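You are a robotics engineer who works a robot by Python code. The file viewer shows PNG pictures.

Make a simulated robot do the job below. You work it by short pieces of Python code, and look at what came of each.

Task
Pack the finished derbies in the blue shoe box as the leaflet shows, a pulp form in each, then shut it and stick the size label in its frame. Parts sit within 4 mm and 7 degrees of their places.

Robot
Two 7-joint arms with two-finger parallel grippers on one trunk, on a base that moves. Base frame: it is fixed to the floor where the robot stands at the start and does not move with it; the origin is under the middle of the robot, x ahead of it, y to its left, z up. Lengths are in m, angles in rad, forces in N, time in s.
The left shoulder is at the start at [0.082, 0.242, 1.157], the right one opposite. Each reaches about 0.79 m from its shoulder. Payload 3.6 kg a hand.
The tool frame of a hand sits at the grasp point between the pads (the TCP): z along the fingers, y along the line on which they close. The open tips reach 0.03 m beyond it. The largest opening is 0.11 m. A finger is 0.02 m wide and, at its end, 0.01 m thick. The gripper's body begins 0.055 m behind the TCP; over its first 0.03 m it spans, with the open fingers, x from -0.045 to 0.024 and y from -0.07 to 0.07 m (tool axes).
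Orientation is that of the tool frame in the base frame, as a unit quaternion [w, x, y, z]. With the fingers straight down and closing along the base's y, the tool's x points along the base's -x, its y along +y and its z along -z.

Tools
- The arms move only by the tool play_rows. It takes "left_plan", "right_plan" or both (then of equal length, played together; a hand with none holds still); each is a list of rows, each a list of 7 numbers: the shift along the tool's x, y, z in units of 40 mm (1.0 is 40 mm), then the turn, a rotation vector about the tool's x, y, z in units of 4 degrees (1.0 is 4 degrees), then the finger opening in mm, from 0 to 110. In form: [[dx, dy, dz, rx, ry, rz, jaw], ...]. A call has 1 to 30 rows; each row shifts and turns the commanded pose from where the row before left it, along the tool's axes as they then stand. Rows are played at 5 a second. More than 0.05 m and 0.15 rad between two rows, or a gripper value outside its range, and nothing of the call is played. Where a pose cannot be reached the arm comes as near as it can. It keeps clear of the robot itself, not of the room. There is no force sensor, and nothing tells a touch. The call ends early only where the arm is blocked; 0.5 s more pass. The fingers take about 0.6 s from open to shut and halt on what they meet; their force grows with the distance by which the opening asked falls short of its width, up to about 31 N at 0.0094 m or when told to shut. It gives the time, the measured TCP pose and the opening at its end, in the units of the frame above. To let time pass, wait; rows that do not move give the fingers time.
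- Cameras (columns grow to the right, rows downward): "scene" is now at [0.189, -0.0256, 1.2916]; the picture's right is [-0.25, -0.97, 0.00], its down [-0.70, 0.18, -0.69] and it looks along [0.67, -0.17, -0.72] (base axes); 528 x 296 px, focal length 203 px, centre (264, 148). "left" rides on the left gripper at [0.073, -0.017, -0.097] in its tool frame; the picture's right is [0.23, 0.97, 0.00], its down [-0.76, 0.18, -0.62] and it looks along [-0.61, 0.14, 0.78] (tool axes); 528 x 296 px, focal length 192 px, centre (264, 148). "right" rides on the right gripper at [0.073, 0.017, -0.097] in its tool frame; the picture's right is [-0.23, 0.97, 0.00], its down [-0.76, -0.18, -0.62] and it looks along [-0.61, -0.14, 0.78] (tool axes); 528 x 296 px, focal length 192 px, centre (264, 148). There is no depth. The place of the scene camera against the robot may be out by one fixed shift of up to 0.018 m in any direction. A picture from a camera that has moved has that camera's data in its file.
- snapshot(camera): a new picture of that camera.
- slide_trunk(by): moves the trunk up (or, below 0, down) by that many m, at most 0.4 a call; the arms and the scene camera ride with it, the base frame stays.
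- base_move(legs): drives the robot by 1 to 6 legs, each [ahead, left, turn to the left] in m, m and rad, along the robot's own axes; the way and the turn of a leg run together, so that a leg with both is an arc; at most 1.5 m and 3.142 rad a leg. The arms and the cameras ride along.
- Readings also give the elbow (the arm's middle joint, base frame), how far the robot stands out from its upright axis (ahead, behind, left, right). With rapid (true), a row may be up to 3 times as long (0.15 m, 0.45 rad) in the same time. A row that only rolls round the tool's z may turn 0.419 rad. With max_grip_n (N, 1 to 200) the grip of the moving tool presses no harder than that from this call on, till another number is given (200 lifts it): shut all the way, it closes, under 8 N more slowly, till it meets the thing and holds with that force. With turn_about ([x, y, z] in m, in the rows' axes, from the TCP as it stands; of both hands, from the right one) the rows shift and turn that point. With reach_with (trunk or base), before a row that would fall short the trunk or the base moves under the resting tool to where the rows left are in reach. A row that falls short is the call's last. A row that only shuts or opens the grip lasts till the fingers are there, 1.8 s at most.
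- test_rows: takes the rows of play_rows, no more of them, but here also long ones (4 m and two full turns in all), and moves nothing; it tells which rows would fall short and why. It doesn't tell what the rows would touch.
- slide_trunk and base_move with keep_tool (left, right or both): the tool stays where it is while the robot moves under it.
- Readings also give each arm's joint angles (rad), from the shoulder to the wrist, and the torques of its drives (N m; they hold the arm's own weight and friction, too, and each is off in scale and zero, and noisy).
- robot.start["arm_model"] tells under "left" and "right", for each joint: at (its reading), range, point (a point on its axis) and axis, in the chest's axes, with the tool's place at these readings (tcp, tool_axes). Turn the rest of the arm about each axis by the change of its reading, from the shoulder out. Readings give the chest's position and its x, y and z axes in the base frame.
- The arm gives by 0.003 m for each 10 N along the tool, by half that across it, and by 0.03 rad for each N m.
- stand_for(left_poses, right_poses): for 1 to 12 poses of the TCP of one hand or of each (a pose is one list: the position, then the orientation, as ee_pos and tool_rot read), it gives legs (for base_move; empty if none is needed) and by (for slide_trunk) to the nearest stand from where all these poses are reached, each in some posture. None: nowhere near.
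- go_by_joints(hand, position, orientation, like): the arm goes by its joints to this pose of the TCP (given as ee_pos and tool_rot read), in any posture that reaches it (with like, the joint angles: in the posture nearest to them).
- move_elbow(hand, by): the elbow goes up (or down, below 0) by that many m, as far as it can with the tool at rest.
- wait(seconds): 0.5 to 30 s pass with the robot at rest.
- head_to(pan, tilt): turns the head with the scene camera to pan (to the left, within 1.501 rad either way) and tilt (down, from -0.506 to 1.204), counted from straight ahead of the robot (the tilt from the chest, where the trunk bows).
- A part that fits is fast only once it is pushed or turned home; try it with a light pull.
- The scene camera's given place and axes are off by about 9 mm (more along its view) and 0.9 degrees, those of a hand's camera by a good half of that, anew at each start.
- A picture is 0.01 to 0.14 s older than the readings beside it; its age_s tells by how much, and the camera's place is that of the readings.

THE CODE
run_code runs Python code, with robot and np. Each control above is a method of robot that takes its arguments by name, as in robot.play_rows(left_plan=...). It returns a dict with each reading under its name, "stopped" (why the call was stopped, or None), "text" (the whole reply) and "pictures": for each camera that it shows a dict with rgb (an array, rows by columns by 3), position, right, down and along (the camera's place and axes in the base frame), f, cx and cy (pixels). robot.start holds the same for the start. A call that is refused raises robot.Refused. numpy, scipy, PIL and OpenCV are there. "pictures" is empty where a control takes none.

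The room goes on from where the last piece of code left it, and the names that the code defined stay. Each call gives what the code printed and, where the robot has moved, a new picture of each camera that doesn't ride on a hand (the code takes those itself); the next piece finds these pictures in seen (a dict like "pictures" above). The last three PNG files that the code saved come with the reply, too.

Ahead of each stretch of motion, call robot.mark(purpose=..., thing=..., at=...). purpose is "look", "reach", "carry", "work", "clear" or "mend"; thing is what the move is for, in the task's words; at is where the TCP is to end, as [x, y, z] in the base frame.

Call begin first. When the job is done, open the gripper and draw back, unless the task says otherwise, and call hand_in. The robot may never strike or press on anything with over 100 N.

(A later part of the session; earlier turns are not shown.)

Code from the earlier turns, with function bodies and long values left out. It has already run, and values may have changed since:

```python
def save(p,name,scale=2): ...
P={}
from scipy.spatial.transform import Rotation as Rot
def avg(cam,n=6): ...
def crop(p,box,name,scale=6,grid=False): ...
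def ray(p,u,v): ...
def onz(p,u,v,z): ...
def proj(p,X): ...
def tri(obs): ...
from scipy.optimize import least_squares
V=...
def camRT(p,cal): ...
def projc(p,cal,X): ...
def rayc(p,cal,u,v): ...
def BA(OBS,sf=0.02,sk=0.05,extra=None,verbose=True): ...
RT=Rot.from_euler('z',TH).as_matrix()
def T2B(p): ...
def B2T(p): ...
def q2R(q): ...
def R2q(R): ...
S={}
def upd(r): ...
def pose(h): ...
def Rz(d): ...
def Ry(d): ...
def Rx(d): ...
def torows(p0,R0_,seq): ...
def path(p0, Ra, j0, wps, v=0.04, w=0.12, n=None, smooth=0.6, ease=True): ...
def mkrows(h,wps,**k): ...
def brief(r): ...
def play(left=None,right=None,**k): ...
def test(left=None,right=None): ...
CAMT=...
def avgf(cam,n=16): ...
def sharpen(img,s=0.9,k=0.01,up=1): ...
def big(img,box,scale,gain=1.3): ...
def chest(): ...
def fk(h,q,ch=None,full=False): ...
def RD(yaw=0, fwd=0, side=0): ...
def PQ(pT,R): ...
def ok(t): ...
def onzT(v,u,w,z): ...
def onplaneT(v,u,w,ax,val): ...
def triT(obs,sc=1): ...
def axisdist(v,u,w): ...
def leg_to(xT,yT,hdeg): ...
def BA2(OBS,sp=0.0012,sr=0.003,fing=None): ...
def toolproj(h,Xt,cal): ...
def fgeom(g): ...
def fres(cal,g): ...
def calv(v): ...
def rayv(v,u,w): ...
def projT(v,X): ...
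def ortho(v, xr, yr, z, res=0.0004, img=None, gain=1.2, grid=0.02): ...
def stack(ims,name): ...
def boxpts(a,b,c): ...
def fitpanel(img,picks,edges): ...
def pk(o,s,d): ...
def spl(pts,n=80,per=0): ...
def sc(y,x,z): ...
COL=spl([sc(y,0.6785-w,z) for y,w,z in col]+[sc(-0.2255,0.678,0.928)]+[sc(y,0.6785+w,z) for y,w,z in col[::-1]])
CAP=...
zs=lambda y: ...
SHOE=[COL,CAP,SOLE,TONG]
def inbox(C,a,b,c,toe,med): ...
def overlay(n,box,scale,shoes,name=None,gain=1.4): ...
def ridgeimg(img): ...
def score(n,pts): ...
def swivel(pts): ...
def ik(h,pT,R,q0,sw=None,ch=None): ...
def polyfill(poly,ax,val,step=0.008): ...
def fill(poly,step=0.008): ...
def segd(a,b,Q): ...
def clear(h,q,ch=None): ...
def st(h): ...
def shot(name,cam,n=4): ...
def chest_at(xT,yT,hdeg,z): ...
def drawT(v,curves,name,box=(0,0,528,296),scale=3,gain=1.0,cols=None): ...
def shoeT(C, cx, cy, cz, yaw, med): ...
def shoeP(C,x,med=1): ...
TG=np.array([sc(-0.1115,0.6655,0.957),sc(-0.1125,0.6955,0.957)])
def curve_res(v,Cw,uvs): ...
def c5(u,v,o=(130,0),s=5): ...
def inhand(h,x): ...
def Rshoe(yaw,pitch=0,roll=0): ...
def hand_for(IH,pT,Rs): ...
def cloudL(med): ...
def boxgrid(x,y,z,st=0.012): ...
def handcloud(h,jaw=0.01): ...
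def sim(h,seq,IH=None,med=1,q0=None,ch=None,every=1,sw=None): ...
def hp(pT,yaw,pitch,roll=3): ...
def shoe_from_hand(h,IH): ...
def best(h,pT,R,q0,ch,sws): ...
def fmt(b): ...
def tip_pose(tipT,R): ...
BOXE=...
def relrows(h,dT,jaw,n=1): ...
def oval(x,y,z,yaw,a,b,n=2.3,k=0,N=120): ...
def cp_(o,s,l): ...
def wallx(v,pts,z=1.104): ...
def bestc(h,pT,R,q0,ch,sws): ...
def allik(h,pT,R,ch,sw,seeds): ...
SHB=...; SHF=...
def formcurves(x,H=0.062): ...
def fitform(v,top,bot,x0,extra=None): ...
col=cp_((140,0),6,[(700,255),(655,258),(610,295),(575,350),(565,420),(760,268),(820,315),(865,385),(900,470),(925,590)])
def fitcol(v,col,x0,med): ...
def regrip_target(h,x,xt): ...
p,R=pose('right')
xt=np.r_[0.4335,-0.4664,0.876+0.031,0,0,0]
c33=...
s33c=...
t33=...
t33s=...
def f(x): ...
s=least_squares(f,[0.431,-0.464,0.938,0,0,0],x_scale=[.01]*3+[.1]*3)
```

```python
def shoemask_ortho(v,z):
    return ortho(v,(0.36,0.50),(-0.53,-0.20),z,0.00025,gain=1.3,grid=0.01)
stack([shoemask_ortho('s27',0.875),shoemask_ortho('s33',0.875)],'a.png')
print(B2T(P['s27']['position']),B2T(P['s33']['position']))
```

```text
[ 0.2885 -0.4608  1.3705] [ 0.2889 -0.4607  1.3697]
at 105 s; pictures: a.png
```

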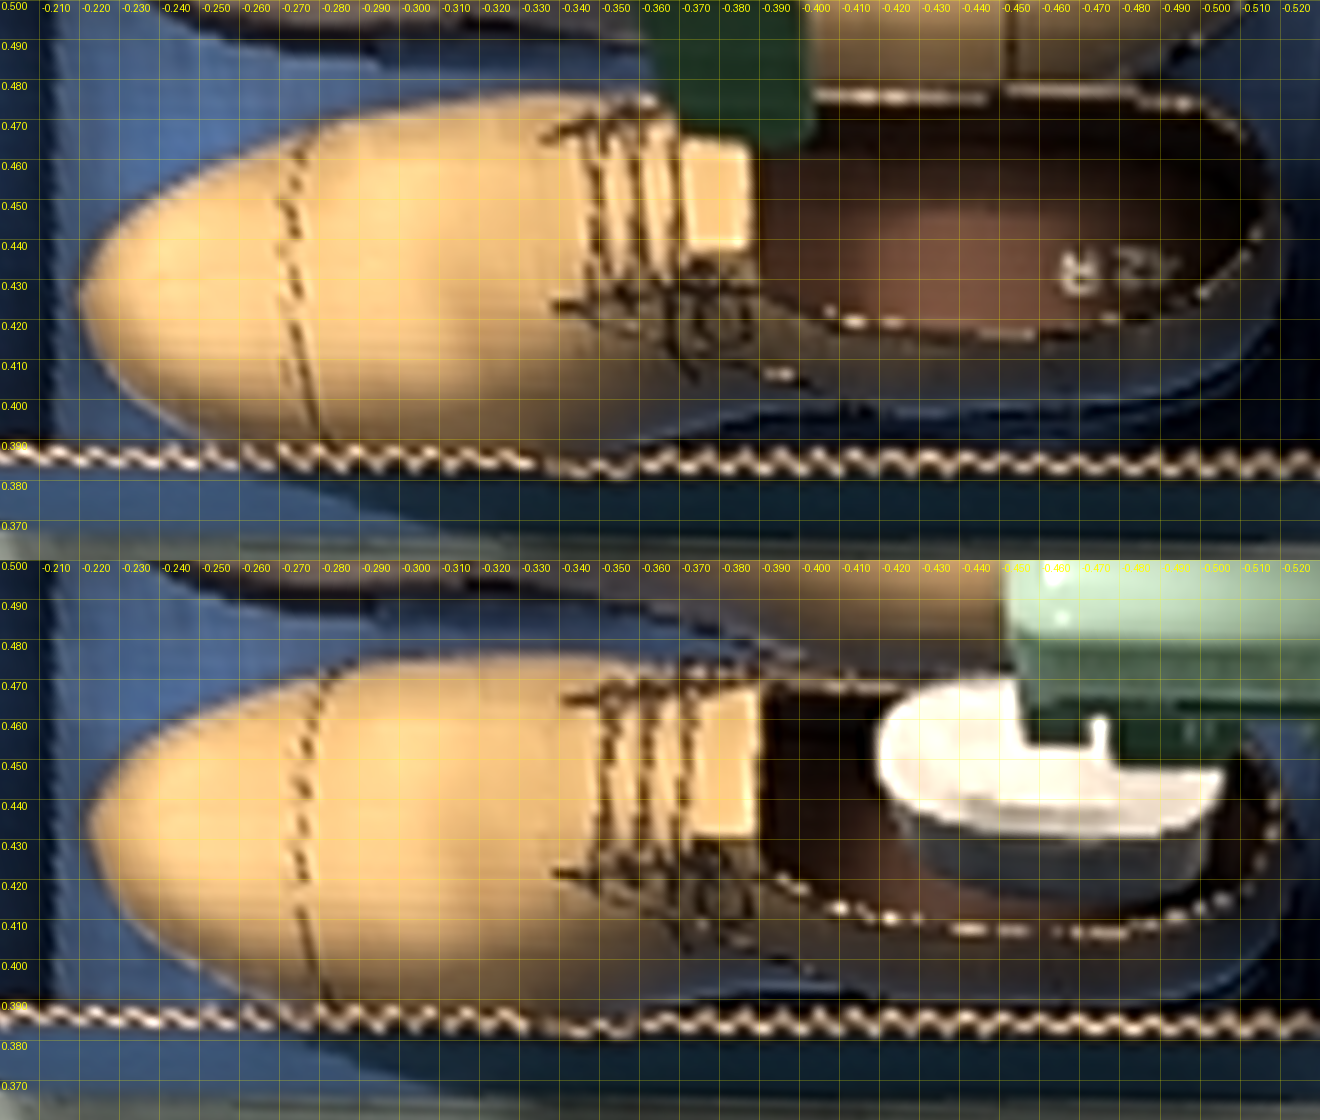

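```python
robot.mark(purpose='mend',thing='right derby and its pulp form',at=list(T2B([0.4403,-0.465,0.963])))
def campose(h,v):
    # tool pose implied by a hand picture (a second, independent reading)
    p=V[v][1];Rc=np.array([p['right'],p['down'],p['along']]).T;R=Rc@CAMT[h][1].T;return p['position']-R@CAMT[h][0],R
print(B2T(campose('right','r33')[0]),B2T(pose('right')[0]),B2T(fk('right',S['right_joint angles'])[0]))
def fuse(h,v):
    S[h+'_ee_pos']=list((campose(h,v)[0]+pose(h)[0])/2)
fuse('right','r33')
RP=RD(89,0)
r=play(right=mkrows('right',[(T2B([0.4307,-0.465,0.995]),RP,46),(T2B([0.4307,-0.465,0.9625]),RP,44)],v=0.022)+[[0,0,0,0,0,0,0]],max_grip_n=25)
shot('r34','right',8);shot('s34','scene',6)
print(B2T(campose('right','r34')[0]))
drawT('r34',[shoeP(COL+[0,0,0.004],SHF,-1)],'a.png',(120,0,400,200),5,1.3)
```

```text
[ 0.438  -0.4846  1.0599] [ 0.4386 -0.4854  1.0599] [ 0.4365 -0.4852  1.0599]
t 107.2 stopped None
left T [0.298  0.0202 1.2246] open 0.0302 q [1.018, 2.3, -0.628, 2.286, 2.641, -1.717, -1.906] elbT [-0.0211 -0.0061  1.3878]
right T [ 0.4312 -0.4642  0.9627] open 0.0299 q [1.93, 0.162, -2.176, 2.238, 1.754, -1.141, 0.967] elbT [ 0.5519 -0.6676  1.3171]
["right joints allow a turn about the tool's z of: [0.873, -4.014]"]
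[ 0.4314 -0.4639  0.963 ]
at 107 s; pictures: scene, a.png
```

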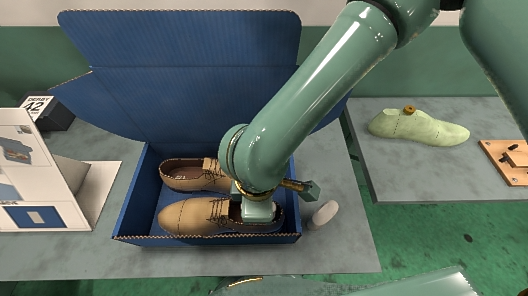

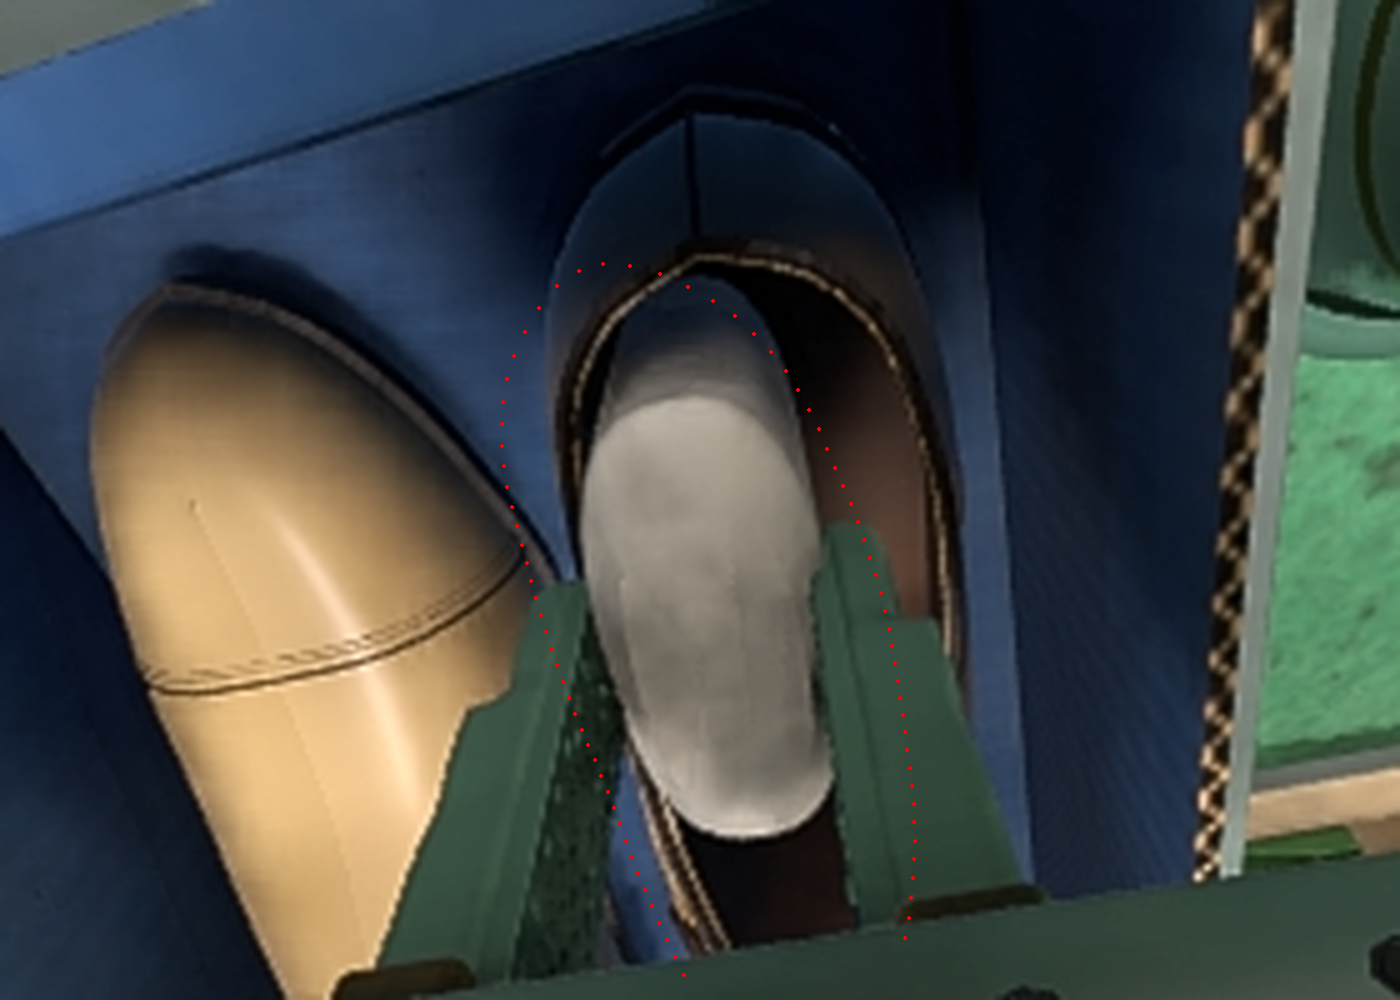

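```python
def relmove(h,dT,jaw,n=1,yaw=0,fwd=0,side=0):
    p,R=pose(h);R1=RT@Ry(-fwd)@Rx(side)@Rz(yaw)@RT.T@R
    return torows(p,R,path(p,R,jaw,[(p+T2B(dT),R1,jaw)],n=n,ease=False))
r=play(right=relmove('right',[0.0096,0.001,0.001],0,4,yaw=4))
shot('r35','right',8);shot('s35','scene',8)
print(B2T(campose('right','r35')[0]))
drawT('r35',[shoeP(COL+[0,0,0.004],SHF,-1)]+BOXE,'a.png',(120,0,400,200),5,1.3)
stack([shoemask_ortho('s27',0.875),shoemask_ortho('s35',0.875)],'b.png')
```

```text
t 108.5 stopped None
left T [0.298  0.0202 1.2246] open 0.0302 q [1.018, 2.3, -0.628, 2.286, 2.641, -1.717, -1.906] elbT [-0.0211 -0.0061  1.3878]
right T [ 0.4404 -0.4637  0.9623] open 0.0298 q [1.929, 0.176, -2.175, 2.217, 1.766, -1.15, 0.864] elbT [ 0.5506 -0.674   1.3183]
["right joints allow a turn about the tool's z of: [2.443, -4.014]"]
[ 0.4416 -0.4637  0.963 ]
at 108 s; pictures: scene, a.png, b.png
```

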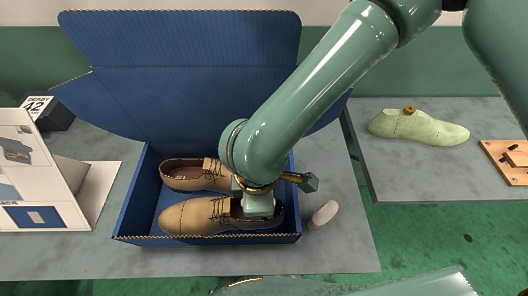

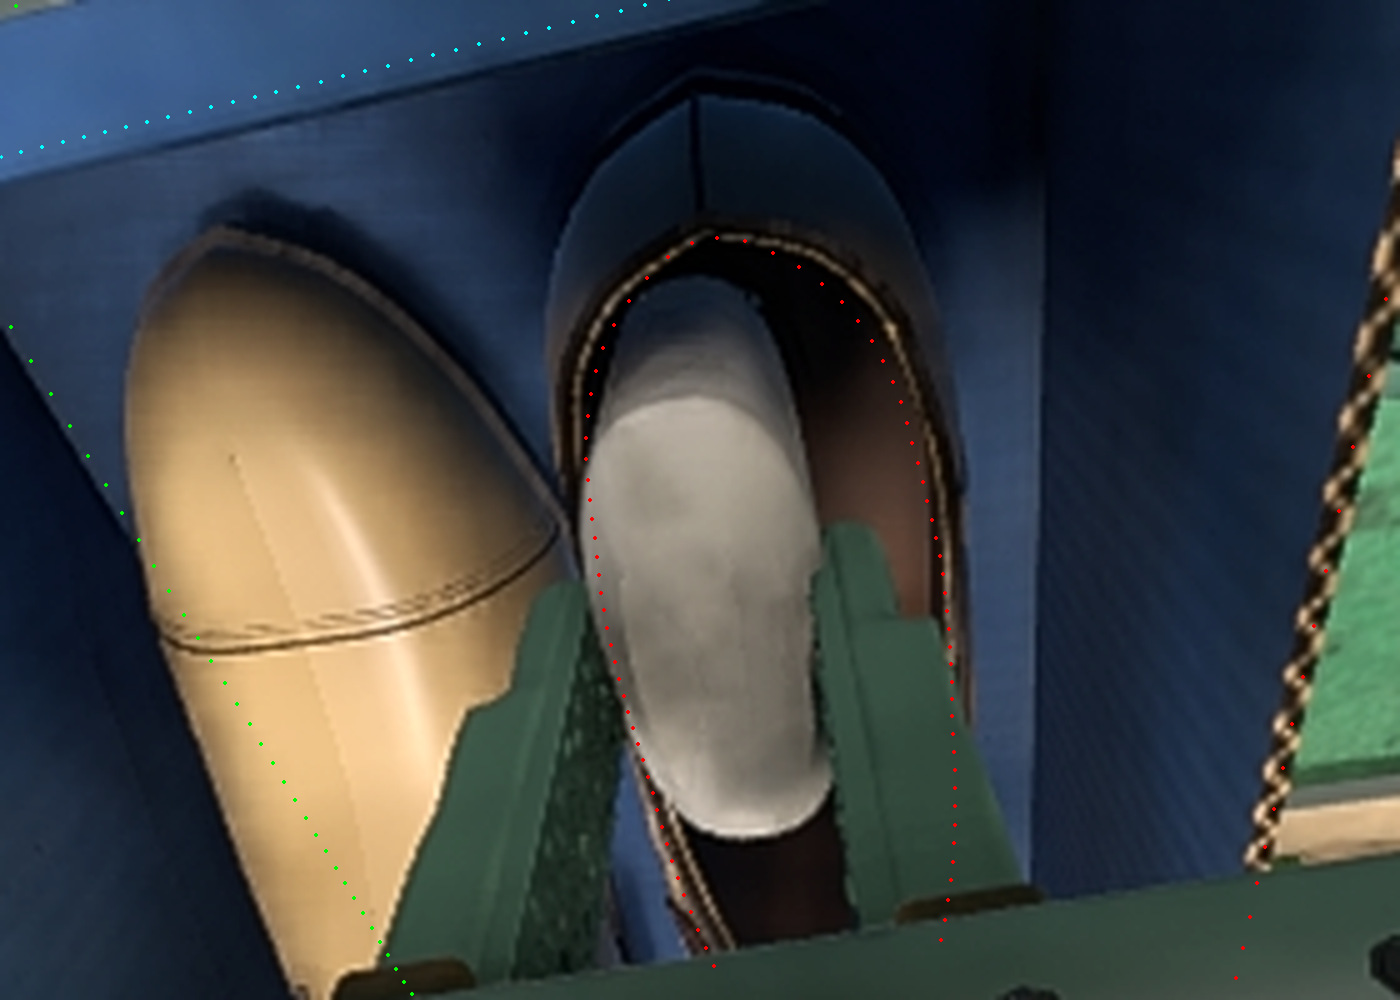

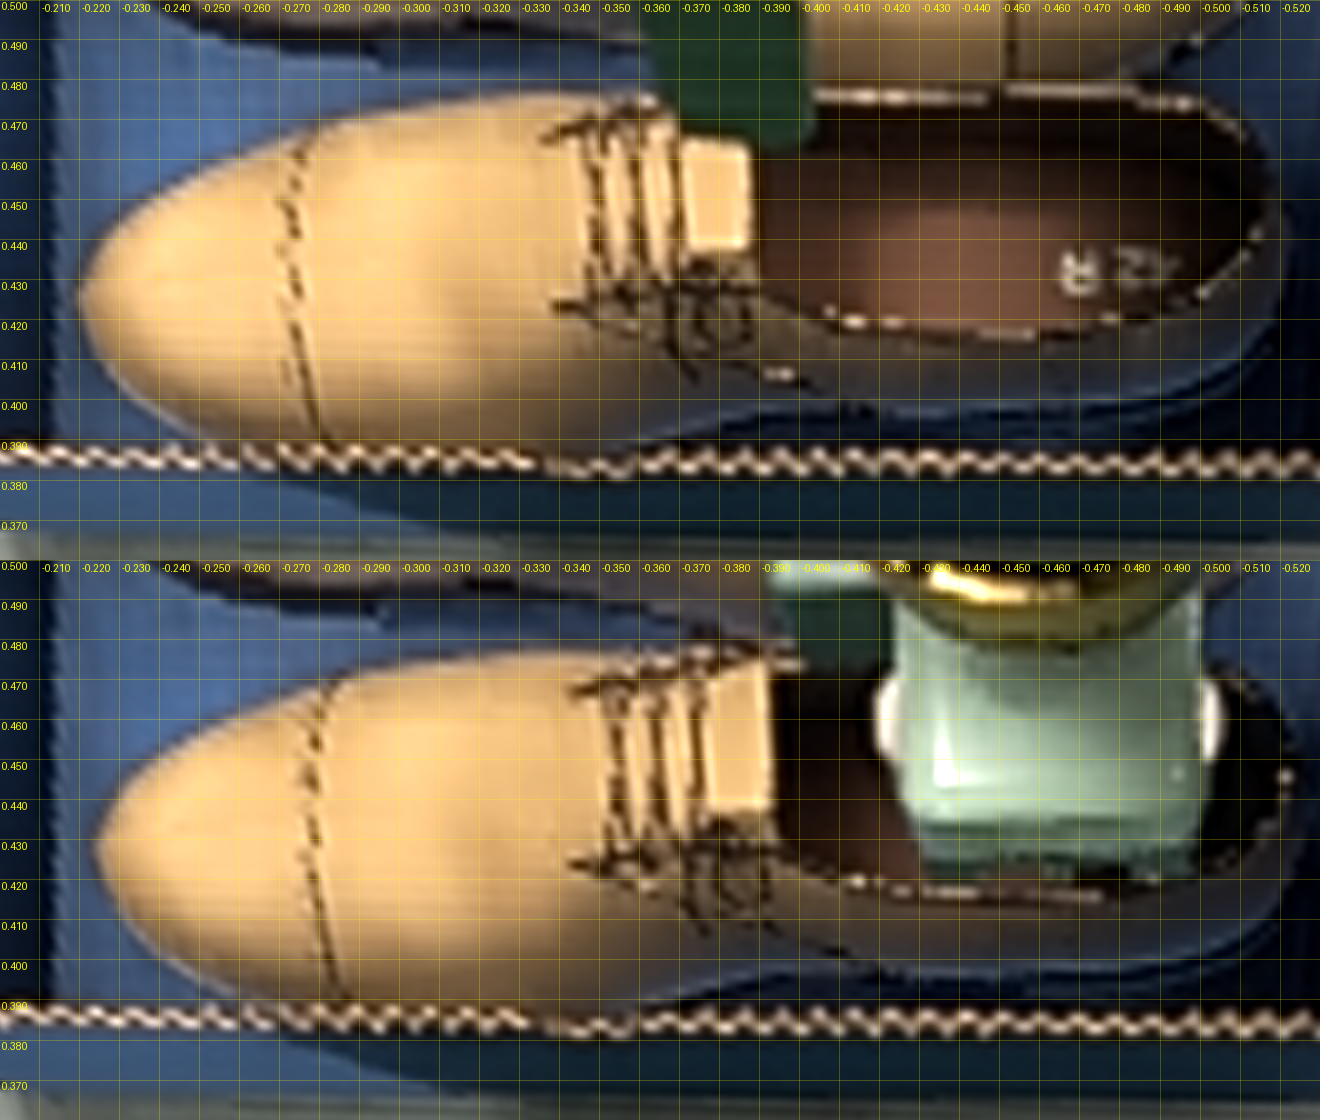

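```python
# refit the collar shape on the close views (height and heel roundness), in the shoe's frame
colp=[(-0.113,0.020,0.944),(-0.128,0.0255,0.930),(-0.141,0.027,0.925),(-0.158,0.0275,0.923),(-0.175,0.027,0.923),(-0.19,0.0255,0.925),(-0.205,0.0222,0.928),(-0.217,0.0135,0.931)]
COL=spl([sc(y,0.6785-w,z) for y,w,z in colp]+[sc(-0.2228,0.678,0.932)]+[sc(y,0.6785+w,z) for y,w,z in colp[::-1]]);SHOE[0]=COL
def fitshoe(obs,x0,med,zfix=True):
    def f(d):
        x=x0+np.r_[d[0],d[1],d[2],0,0,0];x[5]=x0[5]+d[3]
        return np.r_[np.concatenate([curve_res(v,shoeP(COL,x,med),u) for v,u in obs.items()]),d[2]/0.001,d[3]/0.02]
    s=least_squares(f,[0,0,0,0],x_scale=[.01,.01,.01,.1]);x=x0+np.r_[s.x[:3],0,0,s.x[3]];print('shoe',x[:3],np.degrees(x[5]),s.fun.round(1));return x
x31=fitshoe({'r31':col},SHF,-1)
c35=cp_((120,0),5,[(712,235),(660,265),(605,320),(578,380),(577,440),(780,245),(840,275),(890,328),(925,420),(945,530),(955,650),(665,800),(700,885),(725,935)])
x35=fitshoe({'r35':c35},SHF,-1)
t35=cp_((120,0),5,[(690,396),(640,410),(600,445),(582,510),(592,600),(750,412),(795,455),(818,520),(665,805),(705,832),(760,838),(810,815),(830,785)])
b35=cp_((120,0),5,[(700,275),(660,285),(630,310),(740,292),(770,335)])
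p=campose('right','r35')[0];pT=B2T(p)
xf=fitform('r35',t35,b35,np.r_[pT[0],pT[1],0.943-0.031,0,0,0])
tgt=shoeP(np.array([[-0.0965,-0.005,0.058]]),x35,-1)[0];print('target',tgt,'shift',tgt-xf[:3])
print('wall inner edge',onzT('r35',120+300/5,110/5,0.963))
drawT('r35',formcurves(xf)+[shoeP(COL,x35,-1)],'a.png',(120,0,400,200),5,1.3)
```

```text
shoe [ 0.4277 -0.3701  0.853 ] 0.5382304742823777 [ 0.3 -0.4 -0.1 -0.2  0.3 -0.2  0.6  0.5 -0.7 -0.4  0.   0.5]
shoe [ 0.4247 -0.3727  0.8522] 1.101762191459351 [-0.7  0.7 -0.  -0.2  0.7 -0.1  0.   0.3  0.5  0.3  0.6 -0.2  0.4  0.9 -0.8  1. ]
form [ 0.4402 -0.4655  0.9154] [-1.6878 -1.2161 -1.6028] [-0.2 -0.5  0.6  0.7 -0.4 -0.   1.  -0.2  0.7  0.1  0.2  0.3  0.3 -0.1 -0.4  0.9  0.3  0.4  1.7 -0.2 -0.1 -0.2]
target [ 0.4316 -0.4691  0.9102] shift [-0.0086 -0.0035 -0.0052]
wall inner edge [ 0.4631 -0.5352  0.963 ]
at 108 s; pictures: a.png
```

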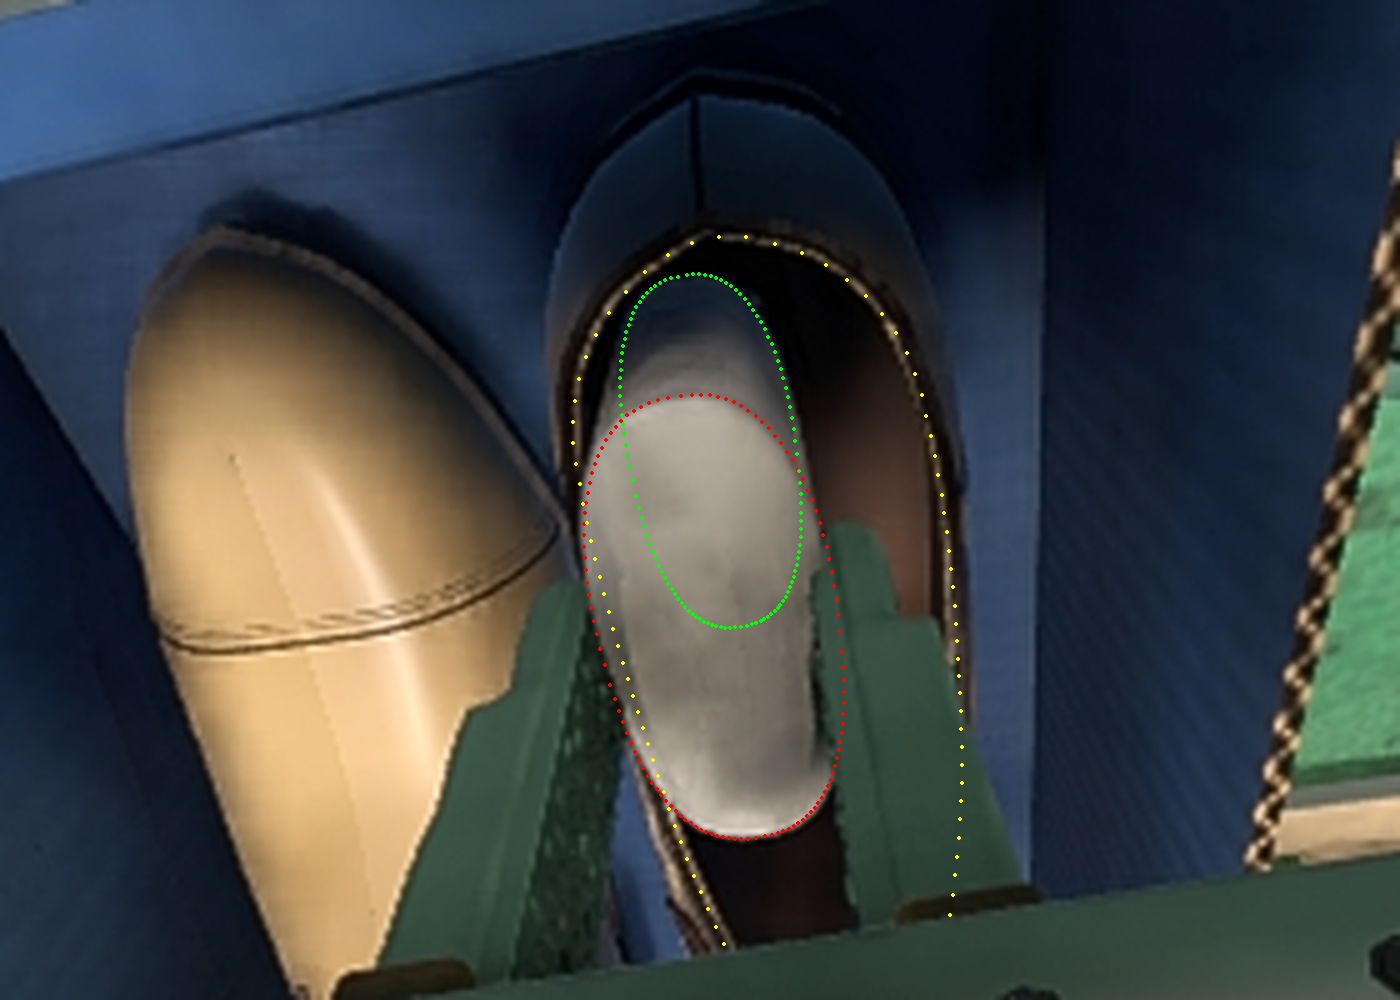

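```python
r=play(right=relmove('right',[-0.0084,-0.0036,-0.0005],0,3,yaw=1.2)+[[0,0,0,0,0,0,0],[0,0,0,0,0,0,46]])
shot('r36','right',6);fuse('right','r36')
RP=RD(90,0)
r=play(right=mkrows('right',[(T2B([0.432,-0.462,0.964]),RP,82)],n=2,ease=False)+[[0,0,0,0,0,0,82]])
shot('r37','right',6);fuse('right','r37')
drawT('r37',formcurves(np.r_[tgt[:2],0.911,0,0,0])[:1]+[shoeP(COL,x35,-1)],'a.png',(100,0,420,200),5,1.3)
print(B2T(pose('right')[0]))
```

```text
t 109.8 stopped None
left T [0.298  0.0202 1.2246] open 0.0302 q [1.018, 2.3, -0.628, 2.286, 2.641, -1.717, -1.906] elbT [-0.0211 -0.0061  1.3878]
right T [ 0.4311 -0.4675  0.962 ] open 0.046 q [1.93, 0.171, -2.176, 2.248, 1.747, -1.15, 0.892] elbT [ 0.5477 -0.6711  1.317 ]
["right joints allow a turn about the tool's z of: [1.047, -4.014]"]
t 110.7 stopped None
left T [0.298  0.0202 1.2246] open 0.0302 q [1.018, 2.3, -0.628, 2.286, 2.641, -1.717, -1.906] elbT [-0.0211 -0.0061  1.3878]
right T [ 0.431  -0.4634  0.9633] open 0.0818 q [1.93, 0.168, -2.173, 2.243, 1.735, -1.138, 0.951] elbT [ 0.5472 -0.6694  1.3176]
["right joints allow a turn about the tool's z of: [1.047, -4.014]"]
[ 0.4317 -0.4633  0.9635]
at 111 s; pictures: scene, a.png
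```

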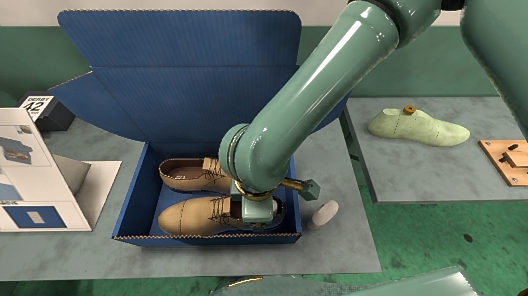

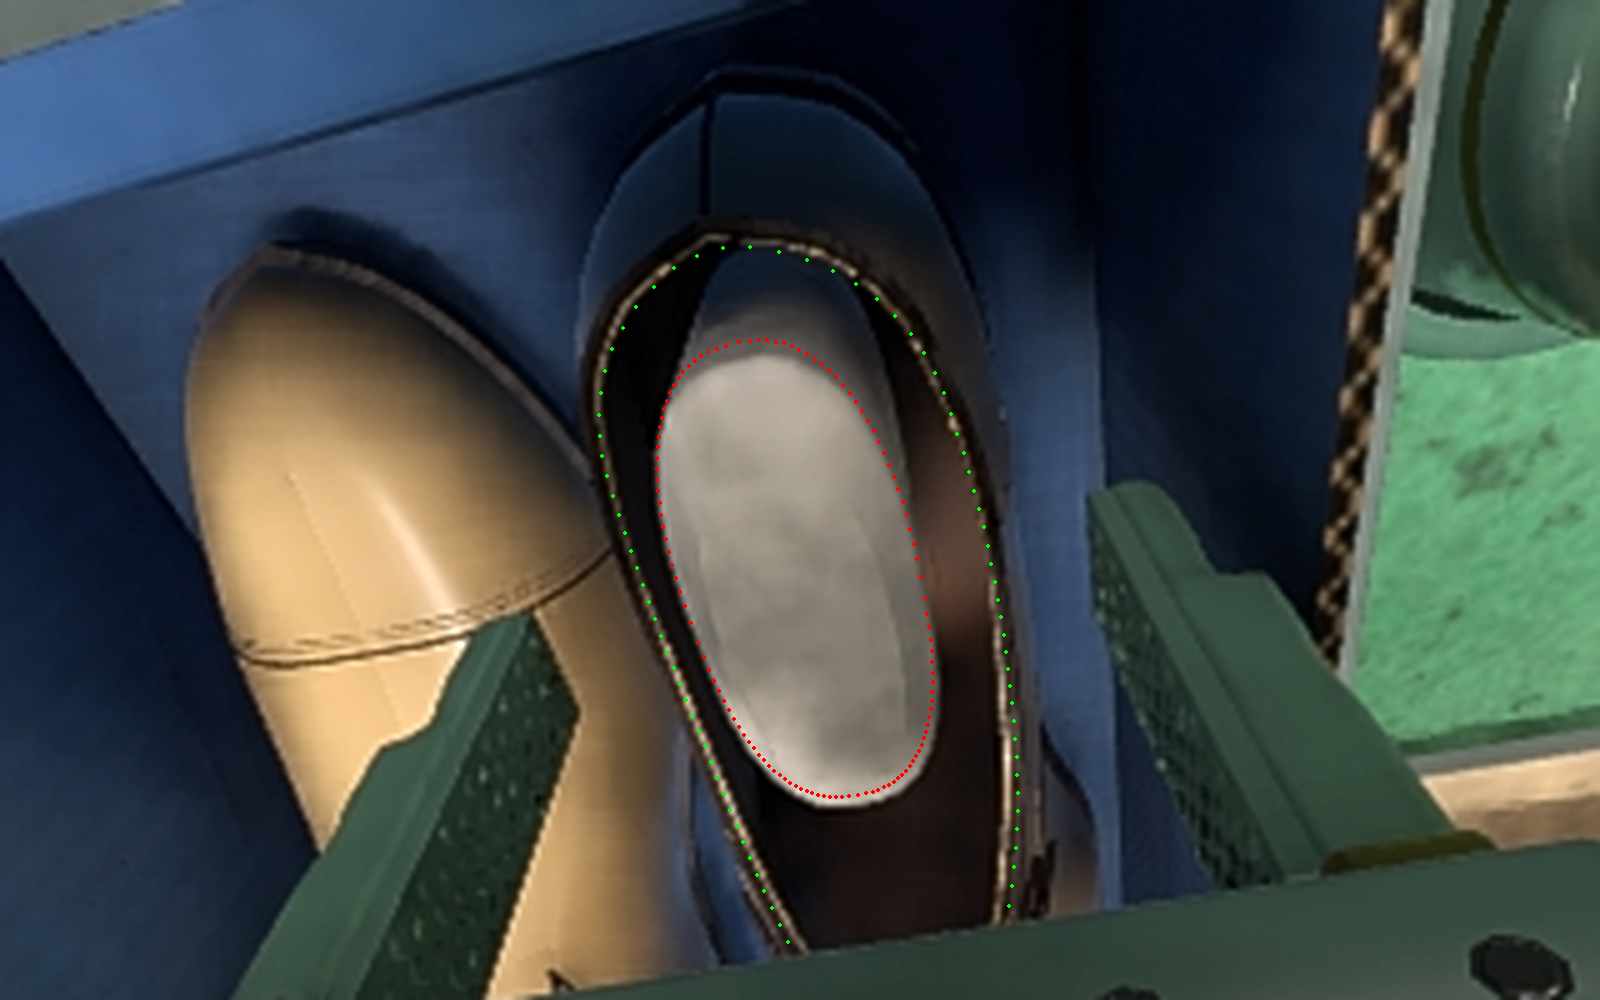

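```python
r=play(right=relmove('right',[0.0008,0.002,-0.027],82,3)+[[0,0,0,0,0,0,0]],max_grip_n=14)
shot('r38','right',6)
if 0.05<S['right_opening']<0.078:
    r=play(right=relmove('right',[0,0.0048,0],0,3))
shot('r39','right',6);shot('s39','scene',8)
drawT('r39',[shoeP(COL,np.r_[0.4275,-0.370,0.853,0,0,0],-1)]+BOXE,'a.png',(100,0,420,200),5,1.3)
stack([shoemask_ortho('s27',0.875),shoemask_ortho('s39',0.875)],'b.png')
```

```text
t 113.9 stopped None
left T [0.2976 0.0202 1.2247] open 0.0302 q [1.018, 2.3, -0.628, 2.286, 2.641, -1.717, -1.906] elbT [-0.0211 -0.0061  1.3878]
right T [ 0.4331 -0.4609  0.9365] open 0.0663 q [1.861, 0.147, -2.211, 2.196, 1.662, -1.126, 0.956] elbT [ 0.554  -0.6673  1.2964]
["right joints allow a turn about the tool's z of: [2.094, -4.014]"]
t 115.0 stopped None
left T [0.298  0.0199 1.2247] open 0.0302 q [1.018, 2.3, -0.628, 2.286, 2.641, -1.717, -1.906] elbT [-0.0211 -0.0061  1.3878]
right T [ 0.433  -0.4571  0.9367] open 0.0663 q [1.861, 0.131, -2.206, 2.182, 1.674, -1.127, 0.958] elbT [ 0.5521 -0.658   1.2948]
["right joints allow a turn about the tool's z of: [2.094, -4.014]"]
at 115 s; pictures: scene, a.png, b.png
```

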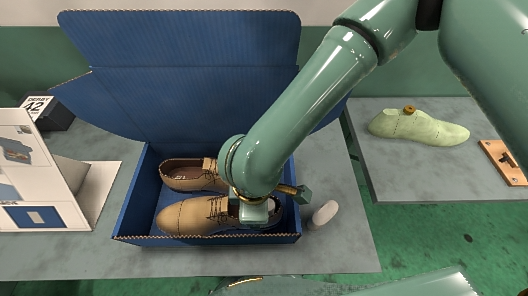

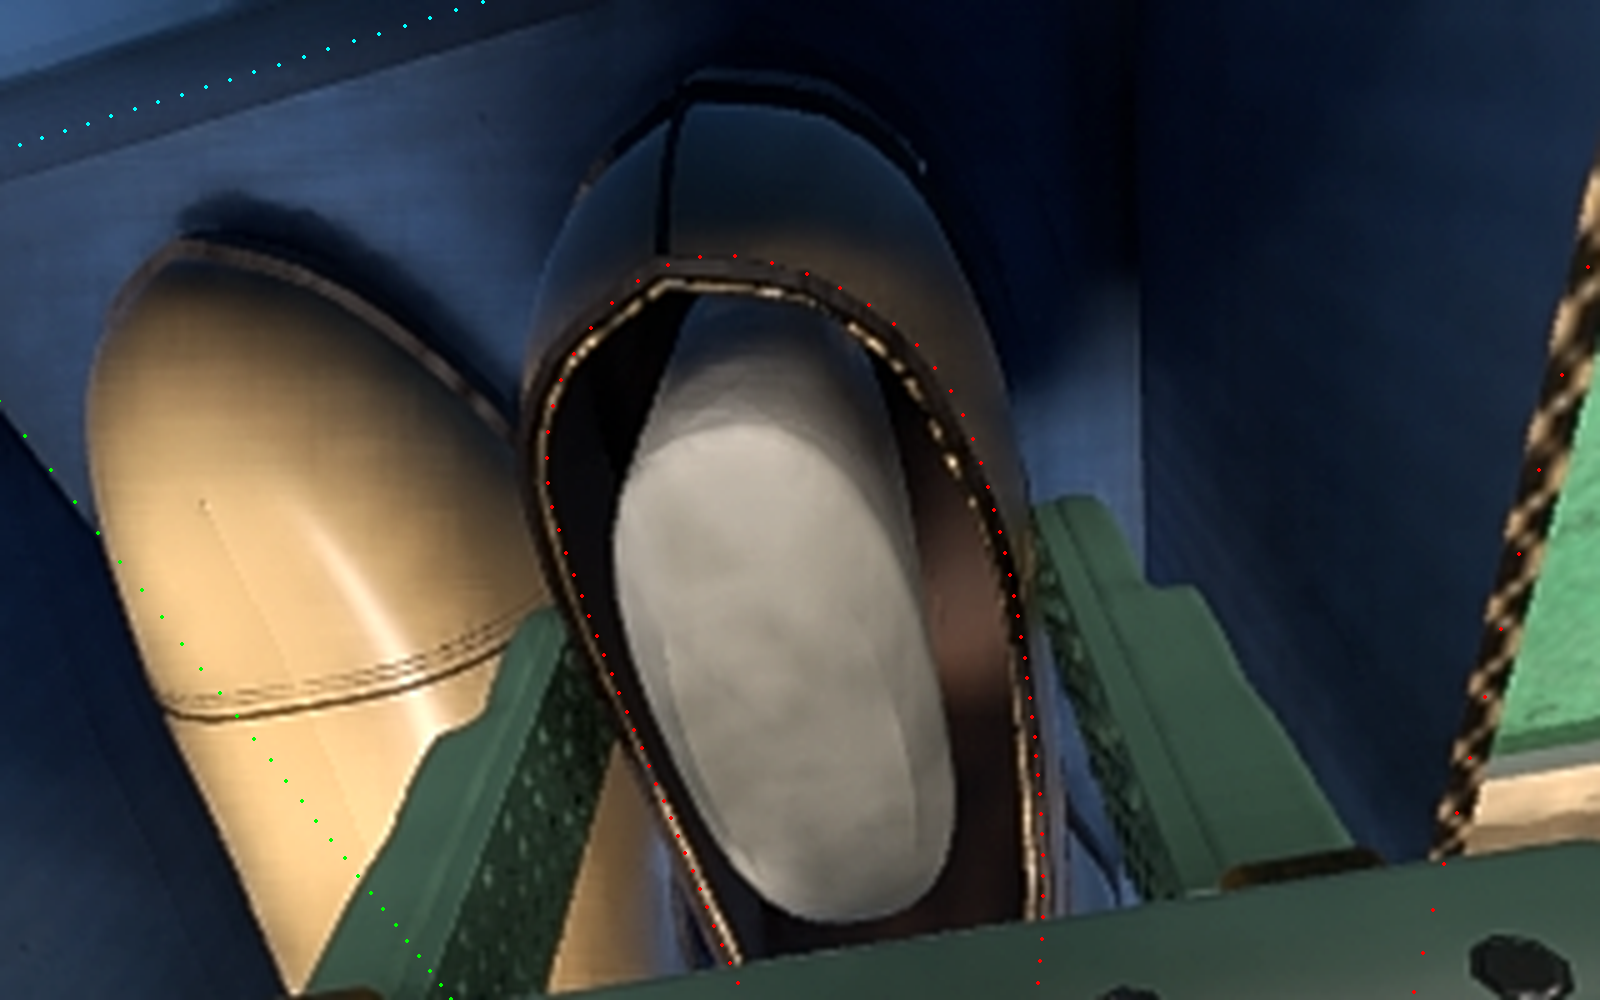

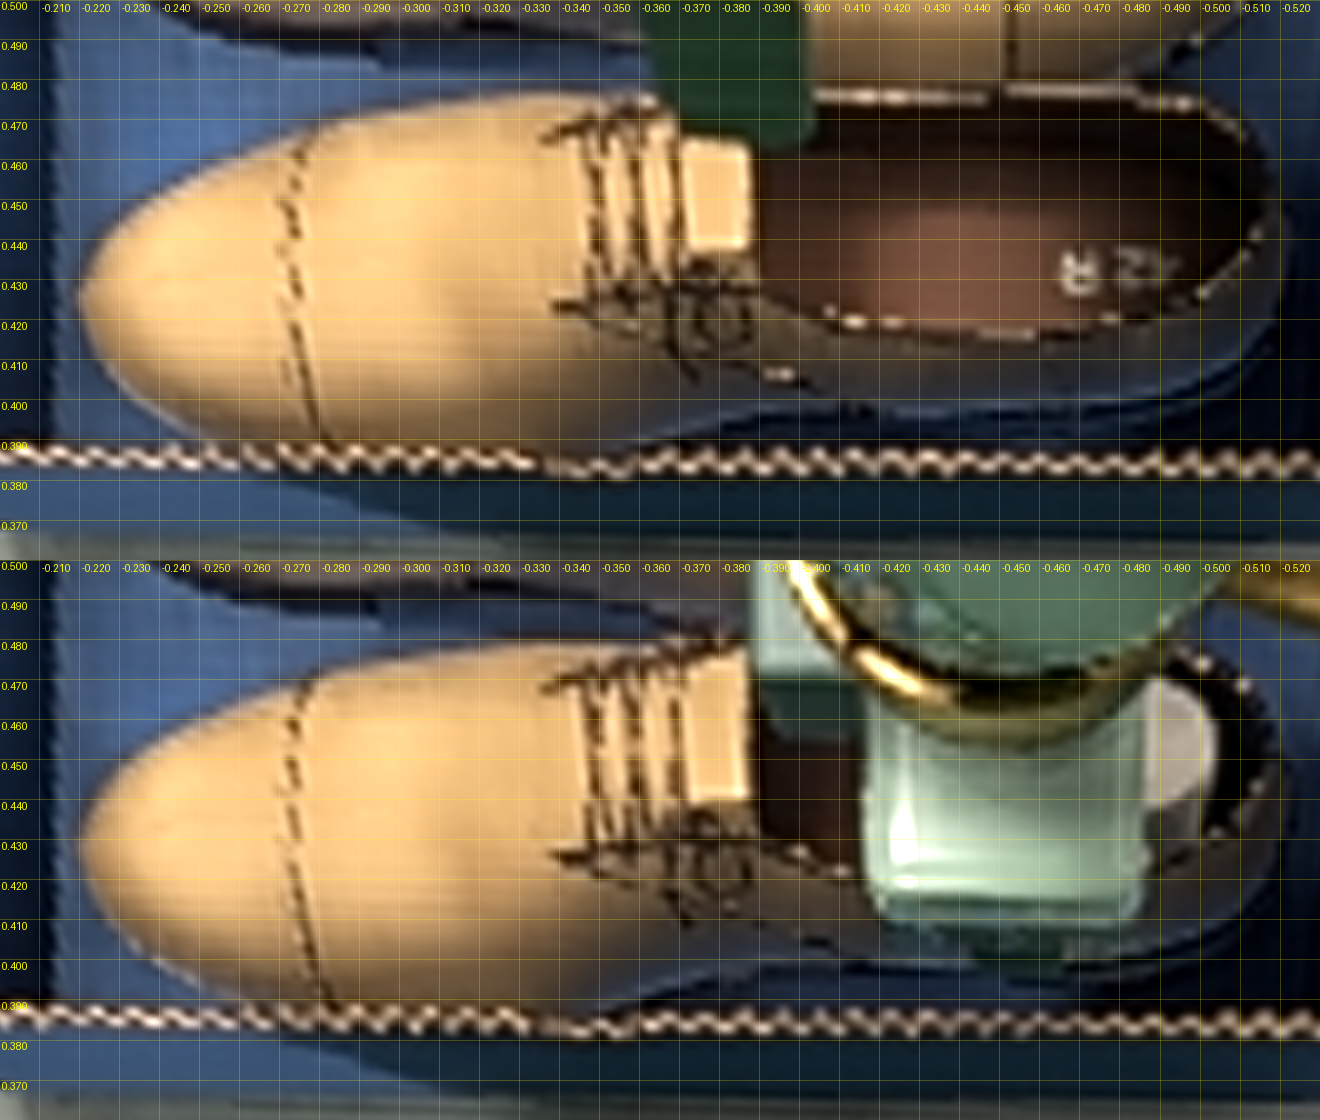

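```python
import inspect
st('right'); st('left')
print(SHF, SHB)
```

```text
right swivel -60 ({'lid': array([0.146, 0.075, 0.149]), 'leaf': array([0.621, 0.408, 0.394])}, array([ 0.552, -0.659,  1.296]))
left swivel 79 ({'lid': array([0.423, 0.425, 0.354]), 'leaf': array([0.445, 0.421, 0.321])}, array([-0.023, -0.005,  1.389]))
[ 0.4275 -0.37    0.853   0.      0.      0.    ] [ 0.527  -0.3685  0.853   0.      0.      3.1416]
at 115 s; pictures: none, as the robot has not moved
```

```python
import types
names=[k for k,v in globals().items() if isinstance(v,types.FunctionType)]
print(names)
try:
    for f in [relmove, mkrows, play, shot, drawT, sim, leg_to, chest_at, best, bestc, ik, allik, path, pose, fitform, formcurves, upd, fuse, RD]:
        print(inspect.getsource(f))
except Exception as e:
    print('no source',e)
print(brief)
print(pose('right'))
```

```text
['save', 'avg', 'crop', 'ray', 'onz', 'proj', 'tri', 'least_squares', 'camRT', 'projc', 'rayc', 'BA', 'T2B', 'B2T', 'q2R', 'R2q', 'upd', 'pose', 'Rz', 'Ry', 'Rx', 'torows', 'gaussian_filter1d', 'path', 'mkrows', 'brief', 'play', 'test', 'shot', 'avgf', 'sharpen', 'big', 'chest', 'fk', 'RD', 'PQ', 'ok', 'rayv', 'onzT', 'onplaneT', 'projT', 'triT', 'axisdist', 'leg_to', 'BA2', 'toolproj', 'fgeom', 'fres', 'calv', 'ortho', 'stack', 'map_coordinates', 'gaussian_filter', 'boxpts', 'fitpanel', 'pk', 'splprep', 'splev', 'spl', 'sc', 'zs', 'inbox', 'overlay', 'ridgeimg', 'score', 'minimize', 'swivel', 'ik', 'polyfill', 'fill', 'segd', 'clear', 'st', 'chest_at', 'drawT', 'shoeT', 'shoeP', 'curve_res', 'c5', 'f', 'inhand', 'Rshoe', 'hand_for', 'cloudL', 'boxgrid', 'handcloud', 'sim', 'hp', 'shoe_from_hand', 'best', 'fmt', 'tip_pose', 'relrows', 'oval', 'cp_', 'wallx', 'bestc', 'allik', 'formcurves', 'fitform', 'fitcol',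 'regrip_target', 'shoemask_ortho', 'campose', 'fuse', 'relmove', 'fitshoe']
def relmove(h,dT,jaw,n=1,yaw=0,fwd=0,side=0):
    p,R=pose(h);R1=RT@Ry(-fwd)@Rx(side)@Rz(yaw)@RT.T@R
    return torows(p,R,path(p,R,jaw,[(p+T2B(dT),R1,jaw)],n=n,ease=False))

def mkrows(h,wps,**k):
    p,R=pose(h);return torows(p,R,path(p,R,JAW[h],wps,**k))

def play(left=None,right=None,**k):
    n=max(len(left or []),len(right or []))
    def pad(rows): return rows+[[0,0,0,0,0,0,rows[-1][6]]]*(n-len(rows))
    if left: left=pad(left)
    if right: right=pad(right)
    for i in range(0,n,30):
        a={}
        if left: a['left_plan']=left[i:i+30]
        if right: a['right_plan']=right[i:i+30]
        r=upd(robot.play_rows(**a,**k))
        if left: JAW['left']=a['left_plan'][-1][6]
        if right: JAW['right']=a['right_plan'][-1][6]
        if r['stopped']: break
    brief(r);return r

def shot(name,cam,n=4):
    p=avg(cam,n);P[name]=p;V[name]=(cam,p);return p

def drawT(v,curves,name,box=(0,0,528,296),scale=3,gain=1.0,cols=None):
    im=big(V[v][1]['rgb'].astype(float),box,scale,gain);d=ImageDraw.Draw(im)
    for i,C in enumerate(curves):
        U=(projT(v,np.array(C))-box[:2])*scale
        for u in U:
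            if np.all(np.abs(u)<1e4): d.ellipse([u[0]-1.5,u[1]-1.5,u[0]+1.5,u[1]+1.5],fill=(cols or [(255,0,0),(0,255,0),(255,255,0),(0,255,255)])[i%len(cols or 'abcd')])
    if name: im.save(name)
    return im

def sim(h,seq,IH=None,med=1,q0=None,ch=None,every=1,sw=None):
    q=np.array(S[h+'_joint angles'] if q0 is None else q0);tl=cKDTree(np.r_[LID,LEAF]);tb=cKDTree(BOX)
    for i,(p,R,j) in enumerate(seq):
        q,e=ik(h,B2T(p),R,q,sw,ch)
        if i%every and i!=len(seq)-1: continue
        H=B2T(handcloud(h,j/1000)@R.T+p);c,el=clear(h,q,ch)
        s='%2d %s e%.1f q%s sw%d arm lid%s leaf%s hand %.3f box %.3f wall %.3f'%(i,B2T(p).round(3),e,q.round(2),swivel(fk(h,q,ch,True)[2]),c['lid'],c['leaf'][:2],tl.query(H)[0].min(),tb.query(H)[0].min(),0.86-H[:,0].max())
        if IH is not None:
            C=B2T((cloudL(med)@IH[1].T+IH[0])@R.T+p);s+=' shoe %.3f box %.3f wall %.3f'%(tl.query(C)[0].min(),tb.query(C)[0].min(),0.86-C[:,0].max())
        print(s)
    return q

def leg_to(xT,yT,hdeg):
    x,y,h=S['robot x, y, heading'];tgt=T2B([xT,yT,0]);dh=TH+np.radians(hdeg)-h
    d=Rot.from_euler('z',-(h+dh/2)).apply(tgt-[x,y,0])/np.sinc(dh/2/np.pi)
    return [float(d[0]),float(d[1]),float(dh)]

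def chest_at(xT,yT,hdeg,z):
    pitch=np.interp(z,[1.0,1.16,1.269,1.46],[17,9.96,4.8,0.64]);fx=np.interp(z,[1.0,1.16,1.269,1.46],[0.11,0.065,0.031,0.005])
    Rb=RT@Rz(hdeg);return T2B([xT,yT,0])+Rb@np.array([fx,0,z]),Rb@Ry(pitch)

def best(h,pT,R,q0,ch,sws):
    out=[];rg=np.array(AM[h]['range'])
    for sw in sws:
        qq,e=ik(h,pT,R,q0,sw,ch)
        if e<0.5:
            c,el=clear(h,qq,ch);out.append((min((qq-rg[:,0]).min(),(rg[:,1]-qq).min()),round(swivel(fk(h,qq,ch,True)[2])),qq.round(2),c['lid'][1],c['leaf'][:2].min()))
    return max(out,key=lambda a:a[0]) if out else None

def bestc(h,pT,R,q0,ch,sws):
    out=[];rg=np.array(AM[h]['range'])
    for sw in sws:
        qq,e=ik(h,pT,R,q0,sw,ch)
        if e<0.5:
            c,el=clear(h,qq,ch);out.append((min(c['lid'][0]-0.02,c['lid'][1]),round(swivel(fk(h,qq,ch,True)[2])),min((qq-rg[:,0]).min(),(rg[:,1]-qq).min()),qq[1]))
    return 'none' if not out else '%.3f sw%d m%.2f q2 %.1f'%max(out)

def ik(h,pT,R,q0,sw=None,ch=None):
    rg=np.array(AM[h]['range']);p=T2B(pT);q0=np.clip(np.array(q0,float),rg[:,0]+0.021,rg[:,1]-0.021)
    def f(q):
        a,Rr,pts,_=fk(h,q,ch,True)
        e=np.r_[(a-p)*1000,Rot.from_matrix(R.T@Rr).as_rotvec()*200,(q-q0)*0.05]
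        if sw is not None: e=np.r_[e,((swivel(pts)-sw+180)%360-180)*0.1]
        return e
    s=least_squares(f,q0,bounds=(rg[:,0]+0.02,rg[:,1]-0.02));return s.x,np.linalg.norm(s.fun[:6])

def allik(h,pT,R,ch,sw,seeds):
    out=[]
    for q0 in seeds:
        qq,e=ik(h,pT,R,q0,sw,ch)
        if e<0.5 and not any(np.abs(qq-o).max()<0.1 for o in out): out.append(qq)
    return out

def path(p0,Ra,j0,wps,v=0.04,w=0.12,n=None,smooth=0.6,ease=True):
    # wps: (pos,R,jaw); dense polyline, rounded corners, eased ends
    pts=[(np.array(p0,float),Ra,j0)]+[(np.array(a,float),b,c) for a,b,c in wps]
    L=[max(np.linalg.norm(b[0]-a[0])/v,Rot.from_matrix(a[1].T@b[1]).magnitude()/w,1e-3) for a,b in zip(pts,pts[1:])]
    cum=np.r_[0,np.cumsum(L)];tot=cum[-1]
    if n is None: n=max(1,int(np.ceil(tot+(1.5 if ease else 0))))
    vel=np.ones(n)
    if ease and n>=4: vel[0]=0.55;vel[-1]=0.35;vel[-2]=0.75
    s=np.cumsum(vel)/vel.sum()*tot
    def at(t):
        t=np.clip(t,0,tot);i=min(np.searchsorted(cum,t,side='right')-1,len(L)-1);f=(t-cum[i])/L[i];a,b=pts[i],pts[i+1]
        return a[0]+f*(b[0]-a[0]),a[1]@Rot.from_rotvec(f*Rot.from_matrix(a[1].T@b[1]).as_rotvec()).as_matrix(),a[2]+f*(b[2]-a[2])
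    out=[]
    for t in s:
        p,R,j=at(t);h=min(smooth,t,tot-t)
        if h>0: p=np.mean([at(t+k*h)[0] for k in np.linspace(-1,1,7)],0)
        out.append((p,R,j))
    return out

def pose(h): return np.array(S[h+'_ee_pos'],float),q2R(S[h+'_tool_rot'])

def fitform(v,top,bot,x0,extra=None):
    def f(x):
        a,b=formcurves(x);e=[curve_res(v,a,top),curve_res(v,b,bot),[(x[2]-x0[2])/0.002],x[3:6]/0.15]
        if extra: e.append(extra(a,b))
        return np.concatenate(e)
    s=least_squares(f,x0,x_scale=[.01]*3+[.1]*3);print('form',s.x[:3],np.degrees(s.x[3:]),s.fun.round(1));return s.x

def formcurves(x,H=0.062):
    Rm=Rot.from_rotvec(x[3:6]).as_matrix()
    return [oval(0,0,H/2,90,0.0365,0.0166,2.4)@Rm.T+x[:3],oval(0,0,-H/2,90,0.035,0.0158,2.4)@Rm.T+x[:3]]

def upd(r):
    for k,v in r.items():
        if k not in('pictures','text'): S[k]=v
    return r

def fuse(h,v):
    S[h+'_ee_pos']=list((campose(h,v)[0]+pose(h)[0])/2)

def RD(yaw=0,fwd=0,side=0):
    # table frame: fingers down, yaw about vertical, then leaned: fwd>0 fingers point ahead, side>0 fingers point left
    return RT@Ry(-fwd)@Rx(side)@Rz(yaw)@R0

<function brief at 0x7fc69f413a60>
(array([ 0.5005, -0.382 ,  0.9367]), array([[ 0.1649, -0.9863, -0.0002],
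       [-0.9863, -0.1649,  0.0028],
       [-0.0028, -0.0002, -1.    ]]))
at 115 s; pictures: none, as the robot has not moved
```

```python
p,R=pose('right')
robot.mark(purpose='mend',thing='right derby',at=list(map(float,p+T2B([-0.002,0,0]))))
r=play(right=relmove('right',[-0.002,0,0],0,2))
shot('rel0','right'); 
p,R=pose('right')
robot.mark(purpose='clear',thing='right derby',at=list(map(float,p+[0,0,0.13])))
r=play(right=[[0,0,0,0,0,0,79]])
print(S['right_gripper'] if 'right_gripper' in S else [k for k in S])
shot('rel1','right')
stack([big(P['rel0']['rgb'].astype(float),(0,0,528,296),2,1.0),big(P['rel1']['rgb'].astype(float),(0,0,528,296),2,1.0)],'a.png') if False else None
```

```text
t 115.6 stopped None
left T [0.2983 0.0202 1.2246] open 0.0302 q [1.018, 2.3, -0.628, 2.286, 2.641, -1.717, -1.906] elbT [-0.0211 -0.0061  1.3878]
right T [ 0.4324 -0.4567  0.9366] open 0.0663 q [1.859, 0.129, -2.206, 2.185, 1.67, -1.127, 0.967] elbT [ 0.5547 -0.6598  1.2929]
["right joints allow a turn about the tool's z of: [2.094, -4.014]"]
t 116.2 stopped None
left T [0.298  0.0203 1.2246] open 0.0302 q [1.018, 2.3, -0.628, 2.286, 2.641, -1.717, -1.906] elbT [-0.0211 -0.0061  1.3878]
right T [ 0.4317 -0.456   0.936 ] open 0.0791 q [1.859, 0.129, -2.206, 2.187, 1.665, -1.127, 0.97] elbT [ 0.5547 -0.6598  1.2929]
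["right joints allow a turn about the tool's z of: [2.094, -4.014]"]
['stopped', 't', 'left_ee_pos', 'left_tool_rot', 'left_opening', 'left_joint angles', 'left_joint torques', 'left_elbow', 'right_ee_pos', 'right_tool_rot', 'right_opening', 'right_joint angles', 'right_joint torques', 'right_elbow', 'trunk travel left (down, up)', 'robot x, y, heading', 'stands out', 'chest position', 'chest axes', 'head pan, tilt', "left joints allow a turn about the tool's z of", "right joints allow a turn about the tool's z of", 'taken', 'left hand out of reach, approached as far as the arm can']
at 116 s; pictures: scene
```

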